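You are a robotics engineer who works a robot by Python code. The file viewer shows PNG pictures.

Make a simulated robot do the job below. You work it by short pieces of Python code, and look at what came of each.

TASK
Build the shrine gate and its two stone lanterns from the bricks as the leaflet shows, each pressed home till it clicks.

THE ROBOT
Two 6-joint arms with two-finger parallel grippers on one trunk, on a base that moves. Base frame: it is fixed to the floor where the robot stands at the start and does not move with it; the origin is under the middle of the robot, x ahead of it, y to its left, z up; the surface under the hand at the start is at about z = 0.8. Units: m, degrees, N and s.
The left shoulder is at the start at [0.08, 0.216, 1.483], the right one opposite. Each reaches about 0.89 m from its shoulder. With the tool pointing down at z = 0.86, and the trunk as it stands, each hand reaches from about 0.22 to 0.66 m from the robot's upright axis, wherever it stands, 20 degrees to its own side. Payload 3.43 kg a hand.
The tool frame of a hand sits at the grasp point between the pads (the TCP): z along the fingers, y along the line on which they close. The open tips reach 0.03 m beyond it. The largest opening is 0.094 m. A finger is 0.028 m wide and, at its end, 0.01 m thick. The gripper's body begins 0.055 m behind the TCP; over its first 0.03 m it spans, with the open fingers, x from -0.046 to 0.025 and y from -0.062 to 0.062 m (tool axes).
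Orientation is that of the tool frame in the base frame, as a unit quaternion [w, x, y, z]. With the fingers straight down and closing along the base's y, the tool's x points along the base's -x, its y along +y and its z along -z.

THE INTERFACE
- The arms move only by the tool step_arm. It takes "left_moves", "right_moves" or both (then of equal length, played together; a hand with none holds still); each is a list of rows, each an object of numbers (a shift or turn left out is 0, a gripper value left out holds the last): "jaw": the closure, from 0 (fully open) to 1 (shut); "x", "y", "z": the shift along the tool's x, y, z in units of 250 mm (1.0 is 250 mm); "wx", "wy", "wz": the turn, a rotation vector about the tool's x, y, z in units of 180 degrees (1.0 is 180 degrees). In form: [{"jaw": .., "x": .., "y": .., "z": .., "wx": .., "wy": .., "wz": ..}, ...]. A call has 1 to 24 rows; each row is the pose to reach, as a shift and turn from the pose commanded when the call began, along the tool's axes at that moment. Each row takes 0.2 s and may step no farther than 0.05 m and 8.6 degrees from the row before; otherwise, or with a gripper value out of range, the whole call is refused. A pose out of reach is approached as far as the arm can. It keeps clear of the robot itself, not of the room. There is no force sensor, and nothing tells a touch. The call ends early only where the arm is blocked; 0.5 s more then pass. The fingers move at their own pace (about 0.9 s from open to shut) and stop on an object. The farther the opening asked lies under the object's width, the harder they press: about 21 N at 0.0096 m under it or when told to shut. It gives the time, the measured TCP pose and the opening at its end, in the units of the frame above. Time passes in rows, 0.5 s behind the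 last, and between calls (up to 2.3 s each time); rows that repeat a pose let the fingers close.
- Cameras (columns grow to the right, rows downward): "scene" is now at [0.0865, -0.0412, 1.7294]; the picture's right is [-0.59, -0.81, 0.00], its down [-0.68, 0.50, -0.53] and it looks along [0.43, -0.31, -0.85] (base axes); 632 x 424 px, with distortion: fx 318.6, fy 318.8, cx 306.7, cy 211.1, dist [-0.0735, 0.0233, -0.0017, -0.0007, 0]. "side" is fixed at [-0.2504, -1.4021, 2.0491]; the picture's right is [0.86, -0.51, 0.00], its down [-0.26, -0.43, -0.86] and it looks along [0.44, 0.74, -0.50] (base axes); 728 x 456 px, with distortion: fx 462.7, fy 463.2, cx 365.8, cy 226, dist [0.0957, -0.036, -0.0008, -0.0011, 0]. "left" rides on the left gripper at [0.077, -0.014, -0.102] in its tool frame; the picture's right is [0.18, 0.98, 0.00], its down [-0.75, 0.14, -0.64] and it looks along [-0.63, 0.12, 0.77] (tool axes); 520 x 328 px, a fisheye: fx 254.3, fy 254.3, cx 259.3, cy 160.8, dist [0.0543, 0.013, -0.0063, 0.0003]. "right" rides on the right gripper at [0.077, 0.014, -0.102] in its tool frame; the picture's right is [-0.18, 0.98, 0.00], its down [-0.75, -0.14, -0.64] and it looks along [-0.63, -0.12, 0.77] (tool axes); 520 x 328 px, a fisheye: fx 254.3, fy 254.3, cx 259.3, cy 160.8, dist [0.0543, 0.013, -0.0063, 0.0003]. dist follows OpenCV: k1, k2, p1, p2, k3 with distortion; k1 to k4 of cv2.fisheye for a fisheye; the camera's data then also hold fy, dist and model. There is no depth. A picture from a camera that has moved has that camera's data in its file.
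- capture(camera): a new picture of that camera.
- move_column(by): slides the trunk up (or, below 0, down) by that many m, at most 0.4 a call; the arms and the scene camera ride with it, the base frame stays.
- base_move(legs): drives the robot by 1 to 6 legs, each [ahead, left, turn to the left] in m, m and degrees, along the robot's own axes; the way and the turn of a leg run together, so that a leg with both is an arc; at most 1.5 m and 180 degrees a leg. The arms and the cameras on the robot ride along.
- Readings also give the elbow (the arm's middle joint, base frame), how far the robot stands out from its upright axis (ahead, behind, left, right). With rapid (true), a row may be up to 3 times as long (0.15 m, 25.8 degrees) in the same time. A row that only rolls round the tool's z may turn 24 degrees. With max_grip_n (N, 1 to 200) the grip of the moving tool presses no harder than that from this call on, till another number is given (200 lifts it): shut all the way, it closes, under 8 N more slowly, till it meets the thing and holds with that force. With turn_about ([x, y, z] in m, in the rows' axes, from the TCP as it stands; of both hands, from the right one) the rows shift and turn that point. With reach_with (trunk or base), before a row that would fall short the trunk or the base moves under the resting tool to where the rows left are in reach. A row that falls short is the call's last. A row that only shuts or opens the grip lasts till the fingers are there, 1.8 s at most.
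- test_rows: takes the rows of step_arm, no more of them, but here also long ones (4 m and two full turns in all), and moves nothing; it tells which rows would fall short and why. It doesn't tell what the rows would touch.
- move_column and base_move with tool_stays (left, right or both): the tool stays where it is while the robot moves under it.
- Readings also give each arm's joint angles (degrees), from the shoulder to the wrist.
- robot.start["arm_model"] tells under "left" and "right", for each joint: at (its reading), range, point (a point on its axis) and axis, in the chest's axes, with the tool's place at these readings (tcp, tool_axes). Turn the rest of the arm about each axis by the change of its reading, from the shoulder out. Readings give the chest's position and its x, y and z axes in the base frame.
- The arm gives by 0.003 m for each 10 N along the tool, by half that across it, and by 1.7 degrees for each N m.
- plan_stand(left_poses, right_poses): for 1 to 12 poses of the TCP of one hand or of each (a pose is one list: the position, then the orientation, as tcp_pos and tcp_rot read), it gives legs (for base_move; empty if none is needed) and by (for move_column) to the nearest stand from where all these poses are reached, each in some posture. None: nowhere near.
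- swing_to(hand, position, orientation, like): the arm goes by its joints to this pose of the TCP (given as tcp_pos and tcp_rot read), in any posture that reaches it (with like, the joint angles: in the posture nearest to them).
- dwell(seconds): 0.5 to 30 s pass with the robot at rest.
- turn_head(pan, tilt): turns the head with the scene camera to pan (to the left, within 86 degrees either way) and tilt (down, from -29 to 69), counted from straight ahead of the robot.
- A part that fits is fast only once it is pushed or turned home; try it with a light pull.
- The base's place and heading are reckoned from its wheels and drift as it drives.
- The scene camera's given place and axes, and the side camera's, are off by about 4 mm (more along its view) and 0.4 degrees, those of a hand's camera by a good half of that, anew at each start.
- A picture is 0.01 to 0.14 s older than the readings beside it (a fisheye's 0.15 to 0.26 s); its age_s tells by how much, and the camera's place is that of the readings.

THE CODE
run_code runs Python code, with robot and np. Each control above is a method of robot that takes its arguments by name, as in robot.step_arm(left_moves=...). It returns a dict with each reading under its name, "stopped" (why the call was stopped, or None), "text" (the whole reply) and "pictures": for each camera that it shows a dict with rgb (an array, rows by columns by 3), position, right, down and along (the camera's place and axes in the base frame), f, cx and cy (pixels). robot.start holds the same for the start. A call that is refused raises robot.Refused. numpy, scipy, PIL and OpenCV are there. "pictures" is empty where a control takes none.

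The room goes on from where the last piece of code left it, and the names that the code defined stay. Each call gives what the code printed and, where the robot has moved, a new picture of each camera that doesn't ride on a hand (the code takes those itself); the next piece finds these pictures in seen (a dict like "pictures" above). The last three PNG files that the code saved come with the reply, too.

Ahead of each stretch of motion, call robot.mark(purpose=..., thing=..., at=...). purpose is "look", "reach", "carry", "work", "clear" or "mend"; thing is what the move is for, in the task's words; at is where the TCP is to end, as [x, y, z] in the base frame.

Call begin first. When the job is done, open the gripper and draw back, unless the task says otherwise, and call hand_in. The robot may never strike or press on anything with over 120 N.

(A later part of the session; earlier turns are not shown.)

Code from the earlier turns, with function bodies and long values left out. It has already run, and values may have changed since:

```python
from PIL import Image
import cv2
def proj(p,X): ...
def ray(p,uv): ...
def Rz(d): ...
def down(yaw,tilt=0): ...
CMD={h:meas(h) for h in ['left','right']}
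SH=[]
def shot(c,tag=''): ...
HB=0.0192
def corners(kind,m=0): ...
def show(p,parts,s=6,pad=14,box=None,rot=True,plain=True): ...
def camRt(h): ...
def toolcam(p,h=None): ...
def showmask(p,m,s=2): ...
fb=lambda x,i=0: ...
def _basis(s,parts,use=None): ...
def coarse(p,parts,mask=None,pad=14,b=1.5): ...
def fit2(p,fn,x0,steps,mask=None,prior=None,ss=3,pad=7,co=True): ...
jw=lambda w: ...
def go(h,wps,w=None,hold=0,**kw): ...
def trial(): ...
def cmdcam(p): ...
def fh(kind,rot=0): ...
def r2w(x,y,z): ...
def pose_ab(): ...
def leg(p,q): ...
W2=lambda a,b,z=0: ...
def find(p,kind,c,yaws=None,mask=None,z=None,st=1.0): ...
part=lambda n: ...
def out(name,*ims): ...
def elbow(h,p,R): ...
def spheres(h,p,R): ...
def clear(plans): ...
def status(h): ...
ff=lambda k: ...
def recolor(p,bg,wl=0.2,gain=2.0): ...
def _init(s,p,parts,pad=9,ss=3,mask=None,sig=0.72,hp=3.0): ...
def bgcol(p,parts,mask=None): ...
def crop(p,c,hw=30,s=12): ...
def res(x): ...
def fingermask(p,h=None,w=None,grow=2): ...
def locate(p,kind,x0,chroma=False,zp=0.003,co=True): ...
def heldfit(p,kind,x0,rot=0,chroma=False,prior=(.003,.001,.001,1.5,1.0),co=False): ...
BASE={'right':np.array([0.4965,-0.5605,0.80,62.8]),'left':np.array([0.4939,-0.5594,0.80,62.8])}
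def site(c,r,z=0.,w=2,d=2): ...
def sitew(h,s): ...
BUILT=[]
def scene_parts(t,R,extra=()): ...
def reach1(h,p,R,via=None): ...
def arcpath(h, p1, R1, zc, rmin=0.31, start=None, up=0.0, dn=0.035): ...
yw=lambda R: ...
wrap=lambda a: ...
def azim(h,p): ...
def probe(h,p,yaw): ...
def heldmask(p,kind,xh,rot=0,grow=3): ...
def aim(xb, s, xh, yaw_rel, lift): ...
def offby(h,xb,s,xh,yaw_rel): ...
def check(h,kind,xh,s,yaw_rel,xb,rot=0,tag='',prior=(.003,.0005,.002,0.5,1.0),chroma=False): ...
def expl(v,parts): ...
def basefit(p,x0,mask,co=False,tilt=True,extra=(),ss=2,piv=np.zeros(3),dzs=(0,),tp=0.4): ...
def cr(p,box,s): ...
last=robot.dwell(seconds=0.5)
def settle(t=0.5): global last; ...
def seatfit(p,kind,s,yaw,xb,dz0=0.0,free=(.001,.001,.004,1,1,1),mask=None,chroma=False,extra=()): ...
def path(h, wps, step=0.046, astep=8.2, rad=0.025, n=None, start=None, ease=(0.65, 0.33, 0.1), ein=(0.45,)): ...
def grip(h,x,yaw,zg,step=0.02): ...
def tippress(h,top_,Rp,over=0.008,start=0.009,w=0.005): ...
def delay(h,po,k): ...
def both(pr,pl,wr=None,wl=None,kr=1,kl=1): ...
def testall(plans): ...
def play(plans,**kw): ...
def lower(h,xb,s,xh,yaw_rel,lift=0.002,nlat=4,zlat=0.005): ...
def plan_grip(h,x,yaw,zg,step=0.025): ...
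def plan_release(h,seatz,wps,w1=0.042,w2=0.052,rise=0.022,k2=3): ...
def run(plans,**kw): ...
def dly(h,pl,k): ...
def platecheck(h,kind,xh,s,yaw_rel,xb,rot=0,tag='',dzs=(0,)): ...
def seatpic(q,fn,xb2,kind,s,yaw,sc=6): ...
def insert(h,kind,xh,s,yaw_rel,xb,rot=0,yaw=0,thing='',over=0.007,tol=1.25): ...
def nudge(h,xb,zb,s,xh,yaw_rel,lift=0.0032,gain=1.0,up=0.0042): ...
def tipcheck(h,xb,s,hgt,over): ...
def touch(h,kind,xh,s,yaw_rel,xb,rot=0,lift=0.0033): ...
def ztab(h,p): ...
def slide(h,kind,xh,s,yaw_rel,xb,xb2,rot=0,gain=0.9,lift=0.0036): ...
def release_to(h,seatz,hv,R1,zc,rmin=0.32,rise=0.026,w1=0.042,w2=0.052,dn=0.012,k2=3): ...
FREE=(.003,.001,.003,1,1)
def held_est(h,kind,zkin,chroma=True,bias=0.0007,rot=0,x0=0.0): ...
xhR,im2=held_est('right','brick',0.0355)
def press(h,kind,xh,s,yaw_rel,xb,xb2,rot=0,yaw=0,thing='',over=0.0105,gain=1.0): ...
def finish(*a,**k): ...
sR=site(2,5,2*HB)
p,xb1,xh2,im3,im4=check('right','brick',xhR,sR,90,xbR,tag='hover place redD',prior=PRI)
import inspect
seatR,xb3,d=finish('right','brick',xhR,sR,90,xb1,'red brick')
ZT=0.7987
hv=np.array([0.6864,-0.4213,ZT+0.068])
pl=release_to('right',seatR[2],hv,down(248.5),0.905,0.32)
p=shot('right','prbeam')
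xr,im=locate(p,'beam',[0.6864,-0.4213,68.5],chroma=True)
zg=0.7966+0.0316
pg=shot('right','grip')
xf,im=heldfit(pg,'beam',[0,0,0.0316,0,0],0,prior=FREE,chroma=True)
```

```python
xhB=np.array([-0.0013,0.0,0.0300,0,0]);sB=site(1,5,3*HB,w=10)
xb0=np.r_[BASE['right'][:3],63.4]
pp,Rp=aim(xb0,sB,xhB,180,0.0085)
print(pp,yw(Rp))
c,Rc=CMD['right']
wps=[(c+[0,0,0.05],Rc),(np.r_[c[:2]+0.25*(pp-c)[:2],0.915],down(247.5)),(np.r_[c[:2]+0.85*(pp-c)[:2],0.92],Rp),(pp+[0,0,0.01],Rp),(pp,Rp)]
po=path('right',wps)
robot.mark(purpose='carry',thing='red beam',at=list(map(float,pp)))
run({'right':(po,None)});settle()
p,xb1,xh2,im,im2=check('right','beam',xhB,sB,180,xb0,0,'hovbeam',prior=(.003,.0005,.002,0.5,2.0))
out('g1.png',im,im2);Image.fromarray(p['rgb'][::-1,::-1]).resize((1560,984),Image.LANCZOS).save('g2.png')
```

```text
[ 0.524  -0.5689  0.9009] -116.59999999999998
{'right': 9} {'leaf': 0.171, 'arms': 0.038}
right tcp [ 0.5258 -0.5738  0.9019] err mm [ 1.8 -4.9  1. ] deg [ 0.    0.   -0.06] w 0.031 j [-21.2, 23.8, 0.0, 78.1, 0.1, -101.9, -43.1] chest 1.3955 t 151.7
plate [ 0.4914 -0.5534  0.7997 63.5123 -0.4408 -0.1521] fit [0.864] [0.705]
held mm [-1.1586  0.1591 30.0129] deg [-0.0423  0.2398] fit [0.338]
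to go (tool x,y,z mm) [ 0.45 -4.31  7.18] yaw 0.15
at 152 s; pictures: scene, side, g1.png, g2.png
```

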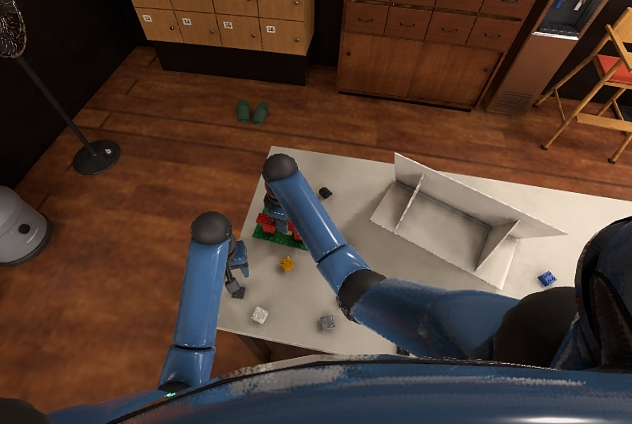

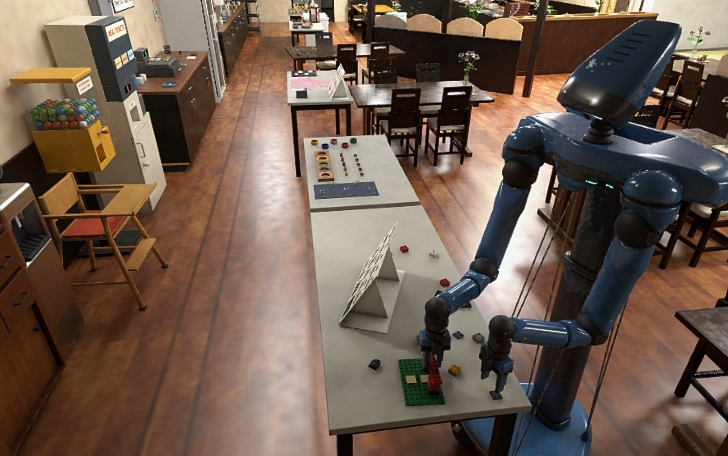

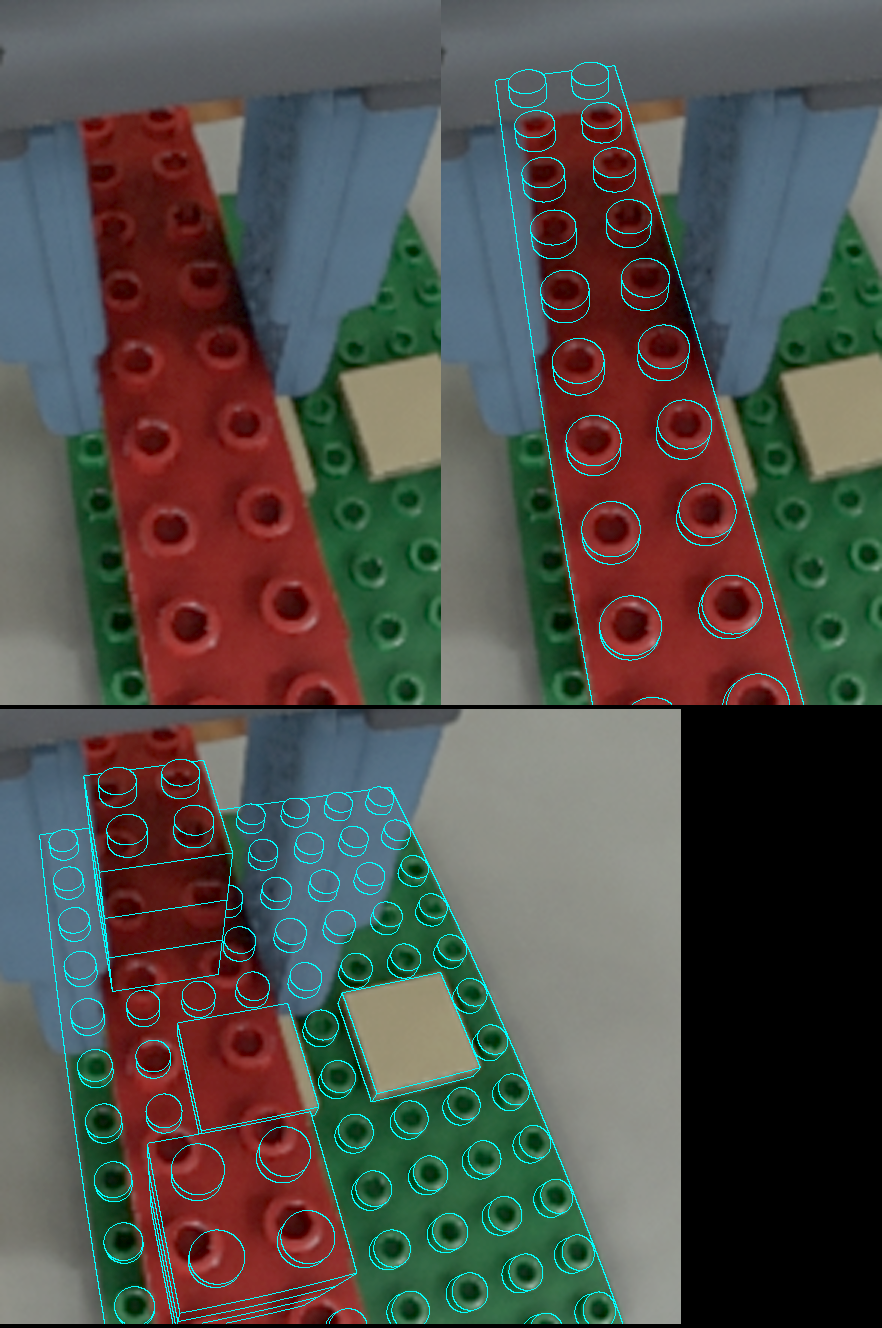

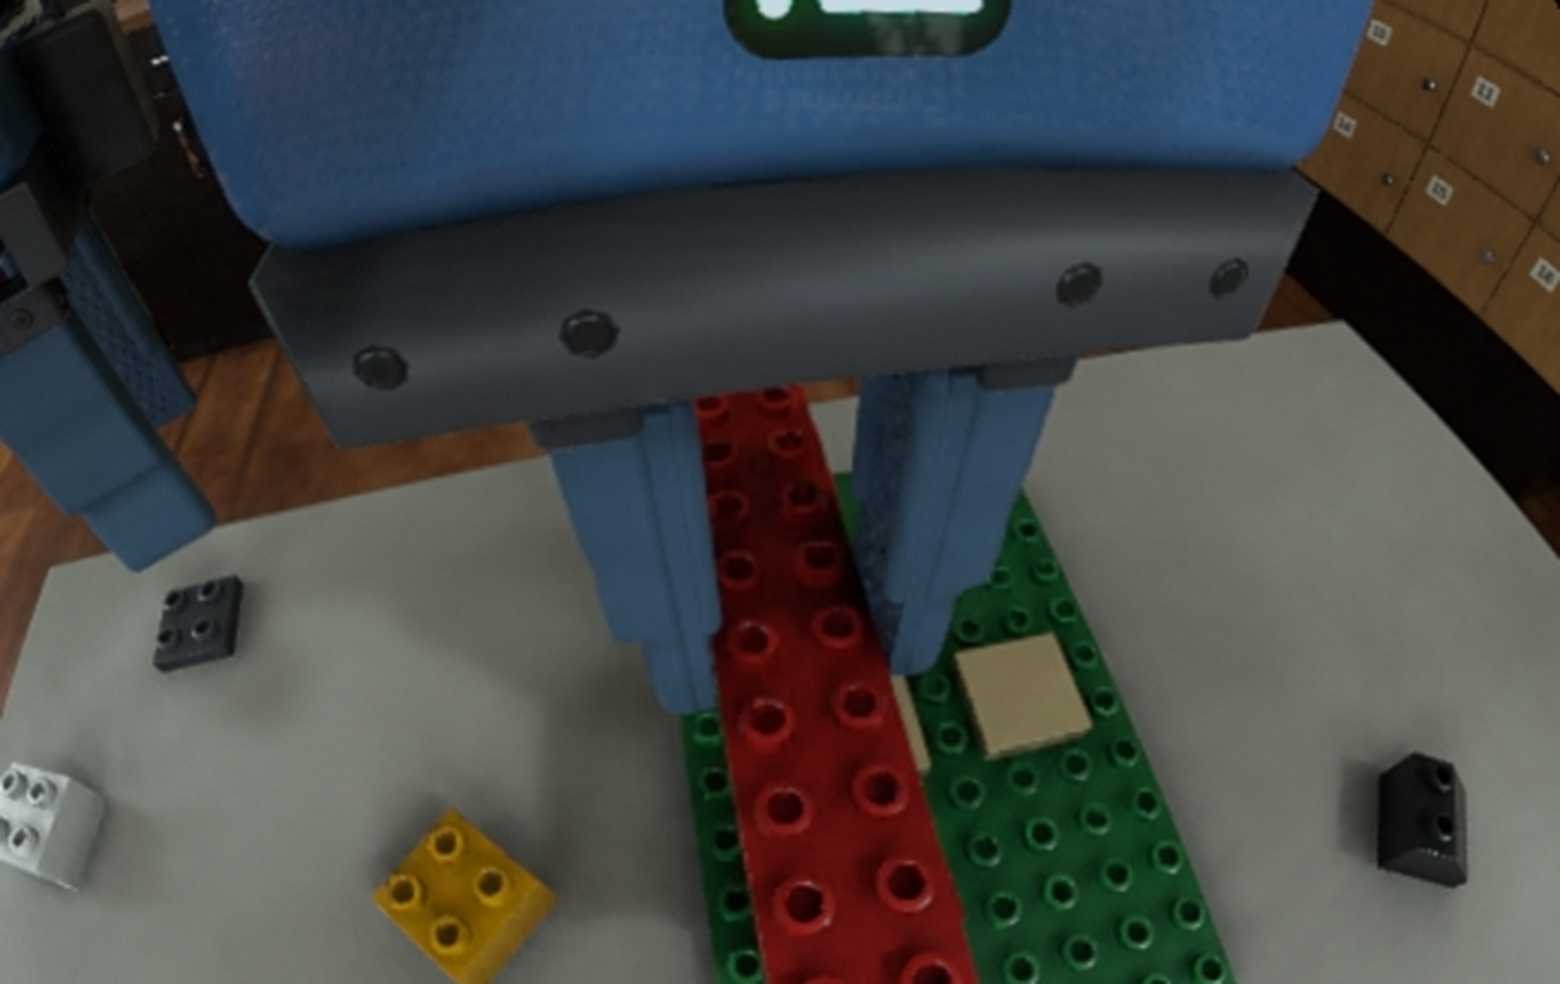

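```python
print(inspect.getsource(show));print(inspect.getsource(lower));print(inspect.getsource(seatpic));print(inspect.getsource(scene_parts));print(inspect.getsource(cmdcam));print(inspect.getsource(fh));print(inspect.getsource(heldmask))
p_hb=p
q=cmdcam(p)
a=np.array(Image.fromarray(p['rgb'][::-1,::-1]).crop((230,250,350,328)).resize((1200,780),Image.BICUBIC))
a=np.clip((a/255.)**0.8*300,0,255).astype(np.uint8)
Image.fromarray(a).save('g1.png')
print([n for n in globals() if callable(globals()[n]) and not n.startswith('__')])
```

```text
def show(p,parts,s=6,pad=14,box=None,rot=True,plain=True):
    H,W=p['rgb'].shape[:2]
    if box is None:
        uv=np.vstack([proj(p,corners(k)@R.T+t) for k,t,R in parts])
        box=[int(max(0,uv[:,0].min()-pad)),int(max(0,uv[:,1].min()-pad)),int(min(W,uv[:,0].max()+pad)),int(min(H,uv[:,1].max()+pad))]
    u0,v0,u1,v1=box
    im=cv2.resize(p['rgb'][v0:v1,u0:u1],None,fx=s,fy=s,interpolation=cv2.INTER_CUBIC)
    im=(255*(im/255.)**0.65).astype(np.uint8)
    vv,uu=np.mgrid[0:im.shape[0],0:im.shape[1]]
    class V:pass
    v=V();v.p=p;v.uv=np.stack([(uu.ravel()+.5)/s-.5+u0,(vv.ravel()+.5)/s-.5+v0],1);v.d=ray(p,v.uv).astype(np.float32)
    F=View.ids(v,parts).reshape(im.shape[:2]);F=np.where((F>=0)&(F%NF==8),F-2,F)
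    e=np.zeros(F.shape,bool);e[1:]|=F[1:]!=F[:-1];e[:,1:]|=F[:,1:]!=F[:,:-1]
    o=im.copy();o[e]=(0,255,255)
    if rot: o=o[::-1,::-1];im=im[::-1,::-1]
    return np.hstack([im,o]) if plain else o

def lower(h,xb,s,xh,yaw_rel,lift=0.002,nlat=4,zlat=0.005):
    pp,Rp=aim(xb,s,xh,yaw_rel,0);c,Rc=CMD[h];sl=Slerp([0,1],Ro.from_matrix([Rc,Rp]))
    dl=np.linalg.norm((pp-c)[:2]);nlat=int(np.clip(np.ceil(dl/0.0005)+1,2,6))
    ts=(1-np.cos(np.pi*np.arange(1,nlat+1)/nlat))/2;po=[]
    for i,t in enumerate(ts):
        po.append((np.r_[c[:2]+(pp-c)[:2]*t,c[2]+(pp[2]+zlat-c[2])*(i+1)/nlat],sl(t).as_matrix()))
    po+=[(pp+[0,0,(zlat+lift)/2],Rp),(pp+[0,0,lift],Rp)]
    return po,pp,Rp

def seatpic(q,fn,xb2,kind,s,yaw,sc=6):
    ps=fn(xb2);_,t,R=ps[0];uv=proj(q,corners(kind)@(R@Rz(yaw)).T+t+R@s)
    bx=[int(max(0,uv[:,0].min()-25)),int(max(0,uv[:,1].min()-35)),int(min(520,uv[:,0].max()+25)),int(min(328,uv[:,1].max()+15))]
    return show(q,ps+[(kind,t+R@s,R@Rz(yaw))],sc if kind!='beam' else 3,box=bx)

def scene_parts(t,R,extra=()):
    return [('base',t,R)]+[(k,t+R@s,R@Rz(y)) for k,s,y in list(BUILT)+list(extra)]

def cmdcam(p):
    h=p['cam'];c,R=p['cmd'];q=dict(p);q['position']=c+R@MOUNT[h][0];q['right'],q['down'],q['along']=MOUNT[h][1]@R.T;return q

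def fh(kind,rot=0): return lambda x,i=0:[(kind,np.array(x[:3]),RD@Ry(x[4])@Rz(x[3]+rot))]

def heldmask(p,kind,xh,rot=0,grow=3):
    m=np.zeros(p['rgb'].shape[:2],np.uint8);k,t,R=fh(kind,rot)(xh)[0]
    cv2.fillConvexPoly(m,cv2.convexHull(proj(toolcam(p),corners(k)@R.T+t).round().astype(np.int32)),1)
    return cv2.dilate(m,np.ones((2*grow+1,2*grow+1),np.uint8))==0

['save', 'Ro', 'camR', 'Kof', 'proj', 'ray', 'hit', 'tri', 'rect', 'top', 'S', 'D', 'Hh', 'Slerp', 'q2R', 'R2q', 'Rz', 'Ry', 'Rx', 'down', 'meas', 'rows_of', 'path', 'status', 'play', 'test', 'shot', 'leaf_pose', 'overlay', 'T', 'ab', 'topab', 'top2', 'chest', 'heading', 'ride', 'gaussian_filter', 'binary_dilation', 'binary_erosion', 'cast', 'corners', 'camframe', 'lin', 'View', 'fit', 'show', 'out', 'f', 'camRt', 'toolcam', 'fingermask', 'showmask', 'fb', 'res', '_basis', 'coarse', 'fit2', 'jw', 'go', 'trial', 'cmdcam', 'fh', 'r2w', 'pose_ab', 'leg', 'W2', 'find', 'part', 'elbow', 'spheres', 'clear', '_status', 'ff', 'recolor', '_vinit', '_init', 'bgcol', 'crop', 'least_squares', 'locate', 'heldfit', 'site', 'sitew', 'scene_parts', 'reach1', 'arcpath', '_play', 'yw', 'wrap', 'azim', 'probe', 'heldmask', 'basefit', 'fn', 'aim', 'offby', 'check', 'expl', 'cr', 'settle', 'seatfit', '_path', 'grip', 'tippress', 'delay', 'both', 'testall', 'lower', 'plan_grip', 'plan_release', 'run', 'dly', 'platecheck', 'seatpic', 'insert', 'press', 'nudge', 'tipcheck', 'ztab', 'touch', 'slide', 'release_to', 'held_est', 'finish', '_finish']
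at 152 s; pictures: g1.png
```

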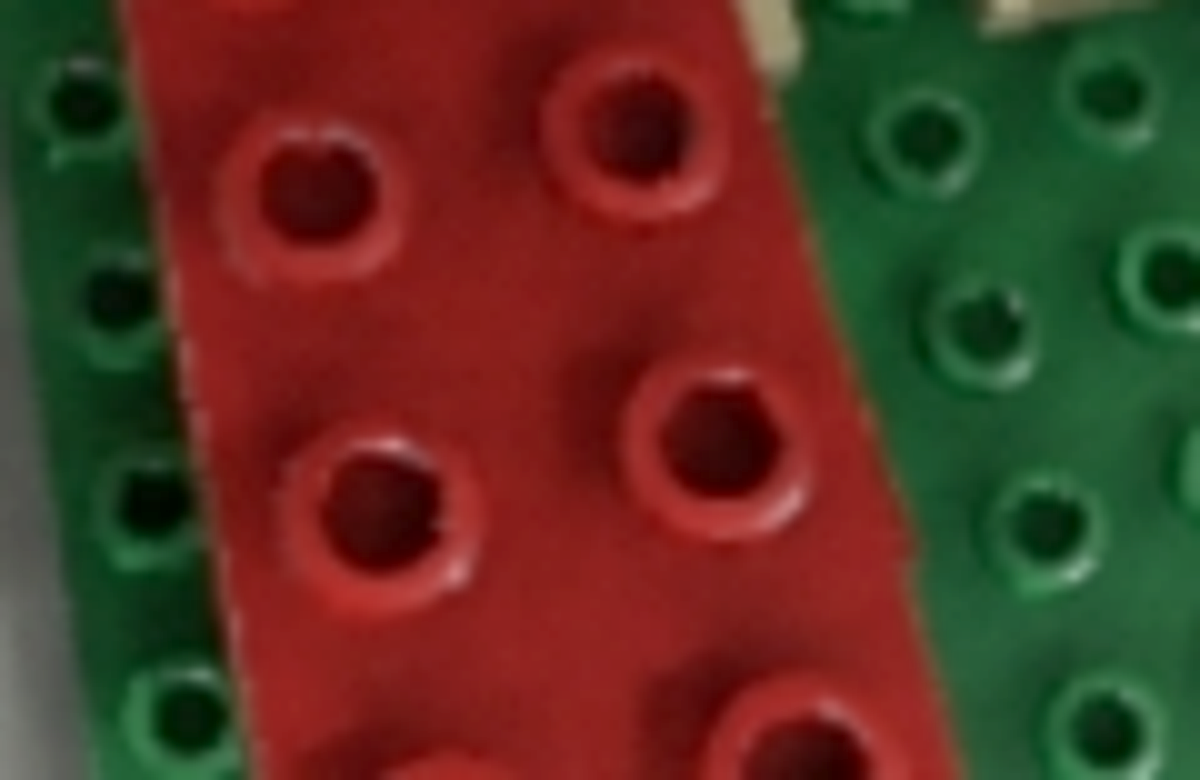

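```python
uv=np.array([[519.5-322.2,327.5-305.3]])
qt=toolcam(p_hb);dr=ray(qt,uv)[0];o=qt['position']
zt=0.030+0.0072
pt=o+dr*(zt-o[2])/dr[2];print('corner in tool frame mm',pt*1000)
c,Rc=CMD['right']
for sx in(-1,1):
  for sy in (-1,1):
    w=np.array(xb1[:3])+Rz(xb1[3])@(site(2,5,3*HB)+[sx*0.0159,sy*0.0159,0]);print(Rc.T@(w-c)*1000)
print(corners('brick'))
```

```text
corner in tool frame mm [ 59.9533 -20.3282  37.2   ]
[31.4241 11.6852 37.1918]
[ 31.3618 -20.1147  37.1918]
[63.2241 11.6229 37.1918]
[ 63.1617 -20.177   37.1918]
[[-0.016  -0.016   0.    ]
 [-0.016  -0.016   0.0238]
 [-0.016   0.      0.    ]
 [-0.016   0.      0.0238]
 [-0.016   0.016   0.    ]
 [-0.016   0.016   0.0238]
 [ 0.     -0.016   0.    ]
 [ 0.     -0.016   0.0238]
 [ 0.      0.      0.    ]
 [ 0.      0.      0.0238]
 [ 0.      0.016   0.    ]
 [ 0.      0.016   0.0238]
 [ 0.016  -0.016   0.    ]
 [ 0.016  -0.016   0.0238]
 [ 0.016   0.      0.    ]
 [ 0.016   0.      0.0238]
 [ 0.016   0.016   0.    ]
 [ 0.016   0.016   0.0238]]
at 152 s; pictures: none, as the robot has not moved
```

```python
from scipy.ndimage import map_coordinates
rgb=p_hb['rgb'].astype(float)
rows=[]
for X in np.arange(0.014,0.071,0.001):
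    ys=np.arange(-0.026,-0.0155,0.0001)
    P3=np.c_[np.full(len(ys),X),ys,np.full(len(ys),0.0372)]
    uv=proj(qt,P3)
    r,g=[map_coordinates(rgb[...,i],[uv[:,1],uv[:,0]],order=1) for i in(0,1)]
    s_=r-g;lo,hi=s_[:12].mean(),s_[-12:].mean()
    t=(s_-lo)/(hi-lo);rows.append((X*1000,(ys[-1]-np.clip(t,0,1).sum()*0.0001)*1000,lo))
for r in rows: print('%.0f %.2f %.0f'%r,end=' | ')
print()
print('beam edge expected',(0.014+(-0.0159+0.00016-0.014)*(0.1392/0.1256))*1000,qt['position'])
```

```text
14 -20.69 -33 | 15 -20.56 -32 | 16 -20.53 -33 | 17 -20.29 -30 | 18 -19.97 -26 | 19 -20.00 -30 | 20 -20.14 -33 | 21 -20.25 -33 | 22 -20.42 -33 | 23 -20.59 -34 | 24 -20.48 -31 | 25 -20.33 -28 | 26 -20.32 -29 | 27 -20.47 -36 | 28 -20.55 -41 | 29 -20.36 -38 | 30 -20.12 -35 | 31 -19.82 -35 | 32 -19.60 -35 | 33 -19.41 -36 | 34 -19.32 -37 | 35 -19.34 -39 | 36 -19.24 -37 | 37 -19.11 -31 | 38 -19.19 -31 | 39 -19.33 -37 | 40 -19.40 -42 | 41 -19.34 -43 | 42 -19.25 -41 | 43 -19.14 -39 | 44 -19.12 -35 | 45 -19.12 -32 | 46 -19.20 -33 | 47 -19.32 -34 | 48 -19.34 -31 | 49 -19.46 -34 | 50 -19.62 -41 | 51 -19.81 -46 | 52 -19.94 -42 | 53 -19.81 -38 | 54 -19.73 -36 | 55 -19.75 -36 | 56 -19.84 -34 | 57 -19.98 -35 | 58 -20.20 -39 | 59 -20.13 -38 | 60 -19.75 -34 | 61 -19.38 -35 | 62 -19.45 -45 | 63 -19.84 -56 | 64 -19.68 -51 | 65 -19.29 -41 | 66 -19.21 -38 | 67 -19.16 -33 | 68 -19.17 -31 | 69 -19.37 -39 | 70 -19.45 -44 | 
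beam edge expected -18.960254777070062 [ 0.0751  0.0158 -0.1024]
at 152 s; pictures: none, as the robot has not moved
```

```python
pl_=shot('left','gate1')
ql=cmdcam(pl_)
xbL=np.r_[BASE['left'],0,0]
t=np.array(xbL[:3]);R=Rz(xbL[3])
uv=proj(ql,np.array([t+R@sB]));print(uv)
Image.fromarray(pl_['rgb'][::-1,::-1]).resize((1560,984),Image.LANCZOS).save('g1.png')
out('g2.png',show(ql,scene_parts(t,R),5))
```

```text
[[ 81.9389 207.4346]]
at 152 s; pictures: g1.png, g2.png
```

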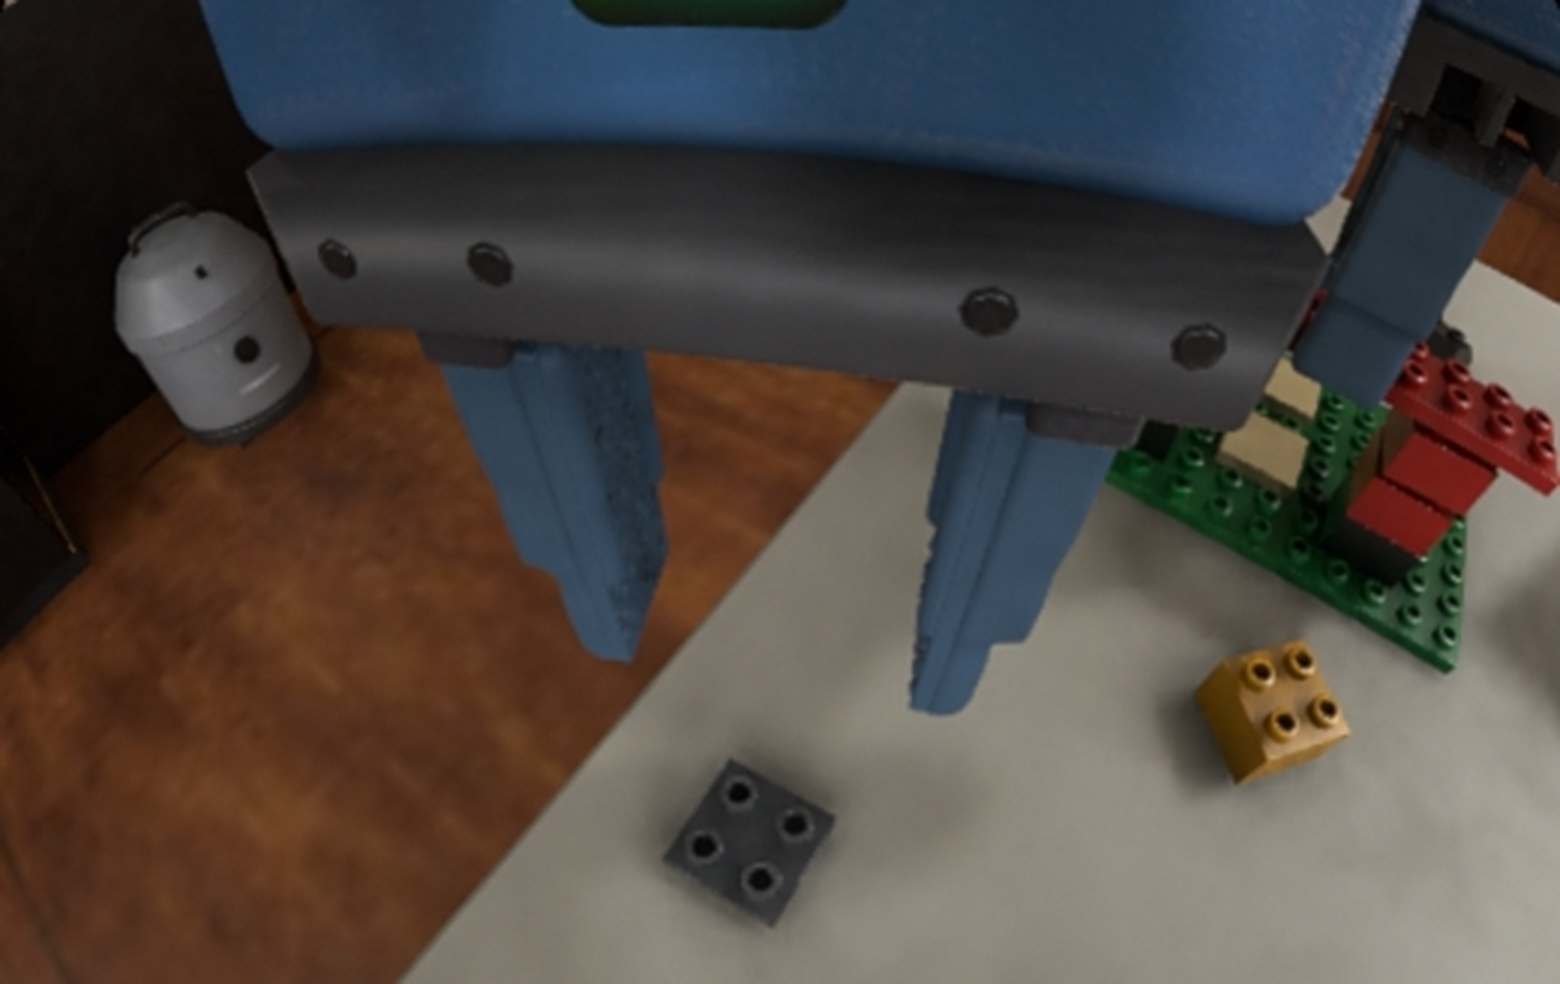

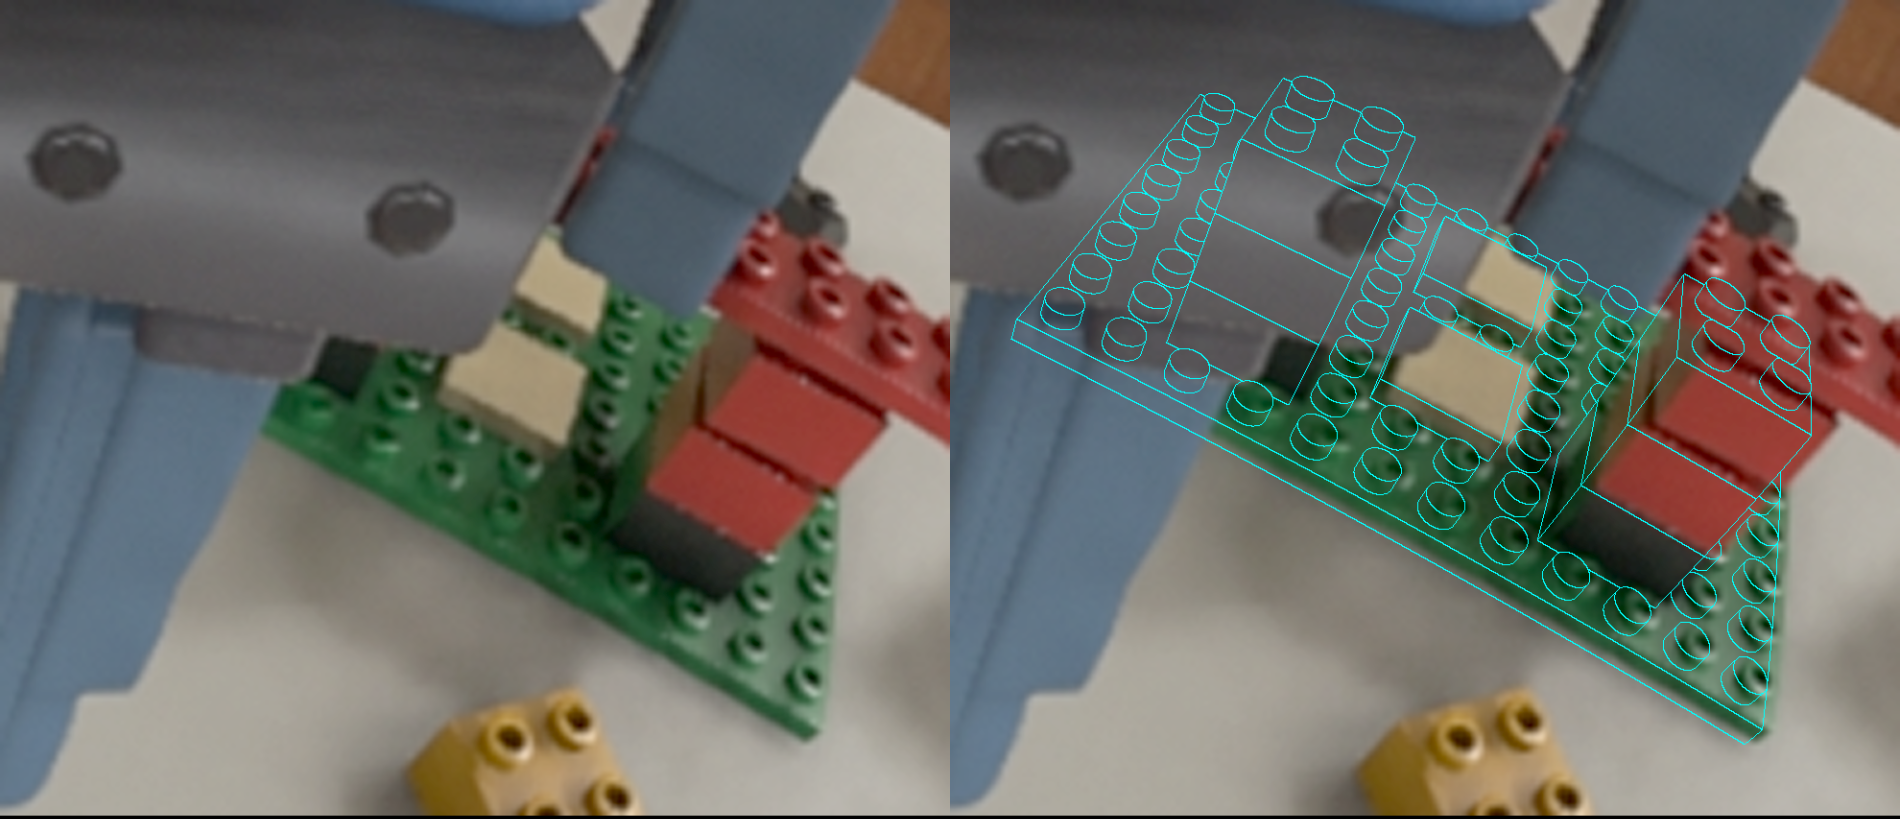

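```python
print([(i,s_['cam'][0],s_['tag']) for i,s_ in enumerate(SH)])
idx=[i for i,s_ in enumerate(SH) if s_['tag'] in('pressed','touch')][-10:]
ims=[]
for i in idx:
    print(i,SH[i]['cam'],SH[i]['tag'],SH[i]['cmd'][0],SH[i]['tcp'][0],end=' ')
    x,im=heldfit(SH[i],'brick',[0.001,0,0.034,0,0],0,prior=FREE,chroma=False,co=True)
```

```text
[(0, 'l', 'leaf1'), (1, 'l', 'leaf2'), (2, 's', ''), (3, 'r', ''), (4, 'l', ''), (5, 's', ''), (6, 'l', 'hover b2'), (7, 'l', 'grip b2'), (8, 'l', 'held b2'), (9, 'r', ''), (10, 's', ''), (11, 's', ''), (12, 's', ''), (13, 'r', ''), (14, 'l', ''), (15, 'r', 'hover tan1'), (16, 'r', 'grip tan1'), (17, 'r', 'hover place tan1'), (18, 'r', 'hover place tan1'), (19, 'r', 'low tan1'), (20, 'r', 'down tan1'), (21, 's', ''), (22, 's', ''), (23, 'r', 'up tan1'), (24, 'r', 'rest tan1'), (25, 'r', 'a'), (26, 'r', 'a2'), (27, 'r', 'b'), (28, 'r', 'down tan1'), (29, 'r', 'released tan1'), (30, 'r', 'press tan1'), (31, 'r', 'hover tan2'), (32, 'r', 'hover place tan2'), (33, 'r', 'down tan2'), (34, 'r', 'down tan2'), (35, 'r', 'slid tan2'), (36, 'r', 'released tan2'), (37, 'r', 'press tan2'), (38, 'l', 'hover place b2'), (39, 'r', 'hover black1'), (40, 'l', 'down b2'), (41, 'l', 'down b2'), (42, 'l', 'press b2'), (43, 'l', 'pull b2'), (44, 'r', 'grip black1'), (45, 'l', 'hover redF'), (46, 'r', 'hover place black1'), (47, 'l', 'grip redF'), (48, 'r', 'lead-in'), (49, 'r', 'pressed'), (50, 'r', 'pressed2'), (51, 'r', 'lead-in'), (52, 'r', 'pressed'), (53, 'r', 'released black1'), (54, 'r', 'above black1'), (55, 'r', 'tip'), (56, 'l', 'hover place redF'), (57, 'r', 'hover redC'), (58, 'l', 'touch'), (59, 'l', 'pressed'), (60, 'r', 'hover redC'), (61, 'r', 'grip redC'), (62, 'r', 'hover place redC'), (63, 'r', 'touch'), (64, 'r', 'slide'), (65, 'r',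 'pressed'), (66, 'l', 'hover redA'), (67, 'r', 'hover redD'), (68, 'l', 'grip'), (69, 'r', 'grip'), (70, 'l', 'hover place redA'), (71, 'l', 'touch'), (72, 'l', 'pressed'), (73, 'l', 'sweep'), (74, 'l', 'pressed'), (75, 'l', 'pressed'), (76, 'r', 'hover place redD'), (77, 'r', 'touch'), (78, 'r', 'pressed'), (79, 'r', 'prbeam'), (80, 'r', 'grip'), (81, 'r', 'hovbeam'), (82, 'l', 'gate1')]
58 left touch [ 0.5047 -0.6184  0.8657] [ 0.5043 -0.6181  0.8663] held mm [-1.0584 -0.1174 36.0295] deg [-0.055   0.3389] fit [0.511]
59 left pressed [ 0.5041 -0.6178  0.8544] [ 0.5036 -0.6181  0.8618] held mm [-1.0349 -0.1176 36.3281] deg [-0.0383  0.6902] fit [0.53]
63 right touch [ 0.5473 -0.5276  0.8651] [ 0.5468 -0.5312  0.8683] held mm [-0.1014 -0.0615 37.8861] deg [-0.0582  0.0171] fit [0.38]
65 right pressed [ 0.5453 -0.5272  0.8538] [ 0.5459 -0.5315  0.8635] held mm [-0.1295 -0.0839 37.9694] deg [-0.0697  0.0061] fit [0.406]
71 left touch [ 0.5042 -0.617   0.8849] [ 0.5037 -0.6163  0.8856] held mm [-2.469   0.0556 37.8545] deg [-0.1761 -0.481 ] fit [0.408]
72 left pressed [ 0.5041 -0.6181  0.8736] [ 0.5037 -0.6168  0.8852] held mm [-3.2602  0.2042 38.704 ] deg [-0.2419 -1.1883] fit [0.351]
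74 left pressed [ 0.5031 -0.6181  0.8711] [ 0.5033 -0.6163  0.8797] held mm [-2.9377  0.119  37.4087] deg [-0.323  -1.1687] fit [0.379]
75 left pressed [ 0.5031 -0.6181  0.8771] [ 0.5032 -0.6162  0.8797] held mm [14.1726 -0.1733 16.1792] deg [-1.0478  1.2828] fit [0.194]
77 right touch [ 0.5428 -0.5262  0.8803] [ 0.5442 -0.5298  0.8827] held mm [ 1.2921 -0.2205 35.3811] deg [-0.0307 -0.9737] fit [0.224]
78 right pressed [ 0.5424 -0.5264  0.875 ] [ 0.5421 -0.5305  0.8807] held mm [ 1.5823 -0.2636 32.9746] deg [-0.0231 -0.9132] fit [0.173]
at 152 s; pictures: none, as the robot has not moved
```

```python
BUILT.pop()
m=fingermask(pl_)
# leave out the right hand and the beam
mm=np.zeros(m.shape,np.uint8)
poly=np.array([(1270,380),(1330,250),(1560,150),(1560,520),(1500,482),(1410,432),(1380,410),(1340,395)],float)/3
poly=np.c_[519.5-poly[:,0],327.5-poly[:,1]]
cv2.fillPoly(mm,[poly.round().astype(np.int32)],1);m2=m&(mm==0)
xbl,fn,q=basefit(pl_,np.r_[BASE['left']],m2,co=True,piv=sR,extra=[('brick',sR+[0,0,0.0035],0)])
x,xb2,im=seatfit(pl_,'brick',sR,0,xbl,dz0=0.0035,free=(.003,.003,.004,5,3,3),mask=m2)
ps=scene_parts(np.array(xb2[:3]),Rz(xb2[3]))
out('g1.png',im)
```

```text
plate [ 0.4978 -0.5588  0.8025 63.46   -0.3575  0.3364] fit [0.785] [0.487]
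plate [ 0.4976 -0.5593  0.803  63.0946 -0.2804 -0.1788] fit [0.786] [0.423]
seat mm [1.0126 1.5686 1.3625] deg [ 4.7578 -0.701   0.0797] fit [0.847]
at 152 s; pictures: g1.png
```

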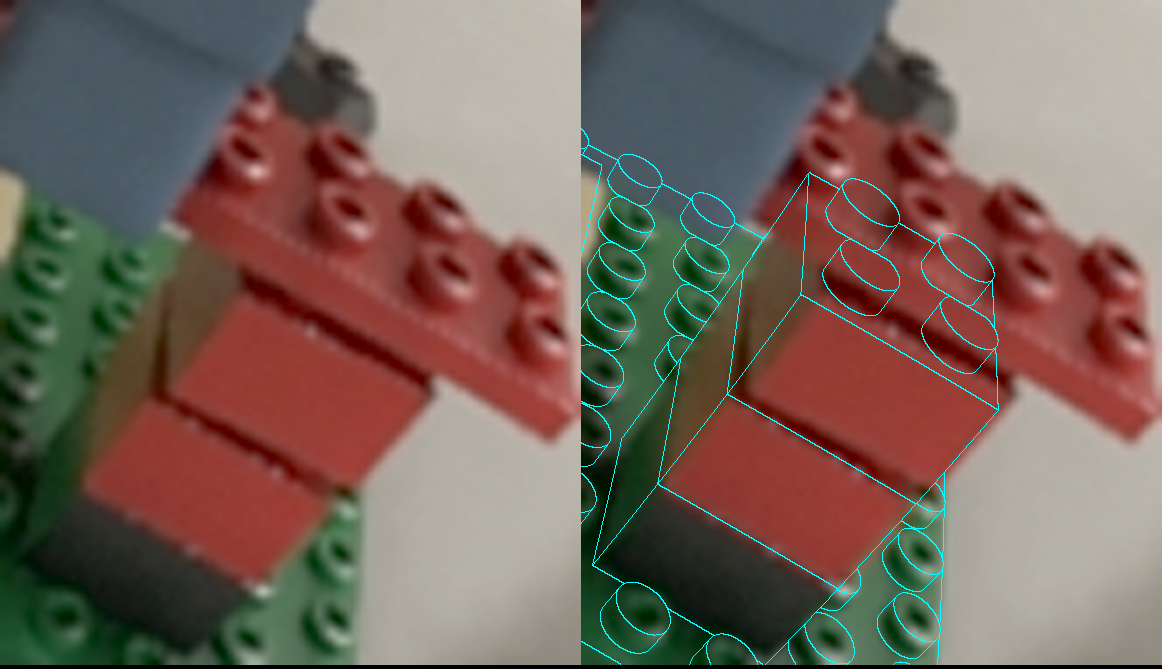

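```python
c,Rc=CMD['right']
pw=np.array([0.675,-0.395,0.915])
poR=path('right',[(c+[0,0,0.022],Rc),(np.r_[pw[:2],0.918],Rc)],rad=0.012)
xbL0=BASE['left'].copy();xbL0[:2]+=[0.0005,0.0005]
xhL=np.array([0,0,0.0345,0,0])
pg,Rg=aim(xbL0,sR,xhL,90,0.004);print(pg,yw(Rg))
hv=pg+[0,0,0.028]
cl,Rl=CMD['left']
wps=[(cl+[-0.02,0.03,0.02],down(175)),(np.r_[cl[:2]+0.8*(hv-cl)[:2],0.925],Rg),(hv+[0,0,0.008],Rg),(hv,Rg)]
poL=path('left',wps)
plans={'right':(poR,None),'left':dly('left',(poL,None),2)}
print(clear({h:v[0] for h,v in plans.items()}),testall(plans))
```

```text
[ 0.5466 -0.5314  0.8839] 153.05
{'leaf': 0.141, 'arms': 0.041} every row is in reach
at 152 s; pictures: scene, side
```

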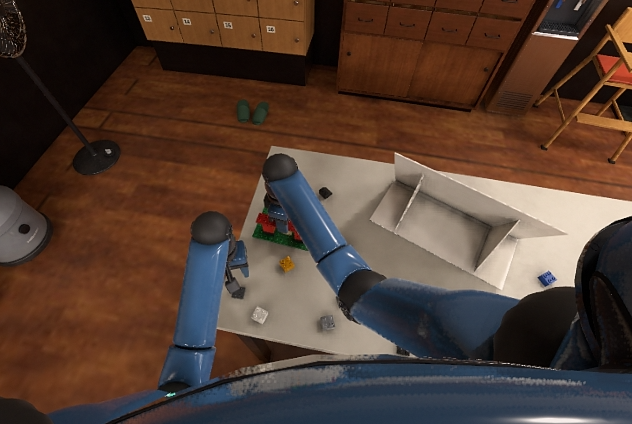

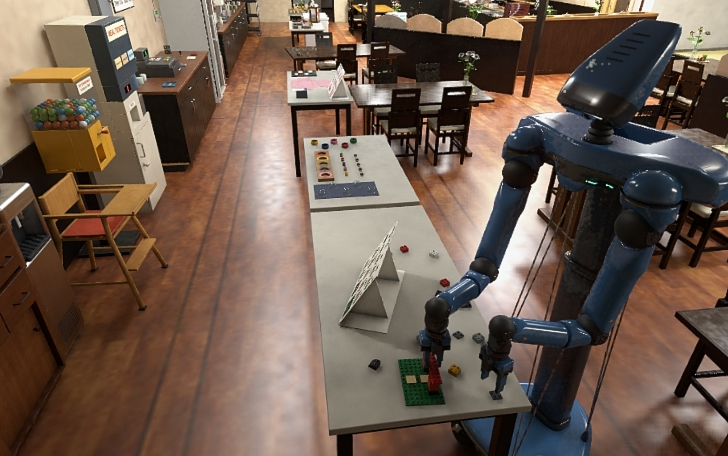

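```python
A=plans['right'][0];B=plans['left'][0];n=max(len(A),len(B));A=A+[A[-1]]*(n-len(A));B=B+[B[-1]]*(n-len(B))
dmin=min(min(np.linalg.norm((a[0]+a[1][:,0]*t-b[0])[:2]) for t in np.linspace(-.08,.08,17)) for a,b in zip(A,B));print(dmin)
assert dmin>0.075
robot.mark(purpose='mend',thing='loose red brick on the left pillar',at=list(map(float,hv)))
run(plans);settle()
pl2=shot('left','hover mend');pr2=shot('right','wait beam')
x,xbm,im=seatfit(pl2,'brick',sR,0,xbL0,dz0=0.0035,free=(.003,.003,.004,5,3,3))
out('g1.png',im)
Image.fromarray(np.vstack([pl2['rgb'][::-1,::-1],pr2['rgb'][::-1,::-1]])).resize((1300,1640),Image.LANCZOS).save('g2.png')
```

```text
0.11306908527004829
{'right': 8, 'left': 10} {'leaf': 0.141, 'arms': 0.041}
right tcp [ 0.6754 -0.3997  0.9201] err mm [ 0.4 -4.7  2.1] deg [-0.16  0.04  0.04] w 0.031 j [-0.7, -3.7, 0.0, 117.4, 0.1, -113.7, -63.6] chest 1.3955 t 154.6
left tcp [ 0.5461 -0.5315  0.9135] err mm [-0.5 -0.1  1.6] deg [-0.03 -0.11  0.13] w 0.0514 j [-33.3, 30.4, 0.0, 69.6, 0.1, -100.0, 7.5] chest 1.3955 t 154.6
plate [ 0.4945 -0.5605  0.7985 63.0732  0.0137 -0.0224] fit [0.864] [0.697]
seat mm [-0.2737 -0.8327  4.2261] deg [4.135  1.3465 0.7358] fit [0.735]
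at 155 s; pictures: scene, side, g1.png, g2.png
```

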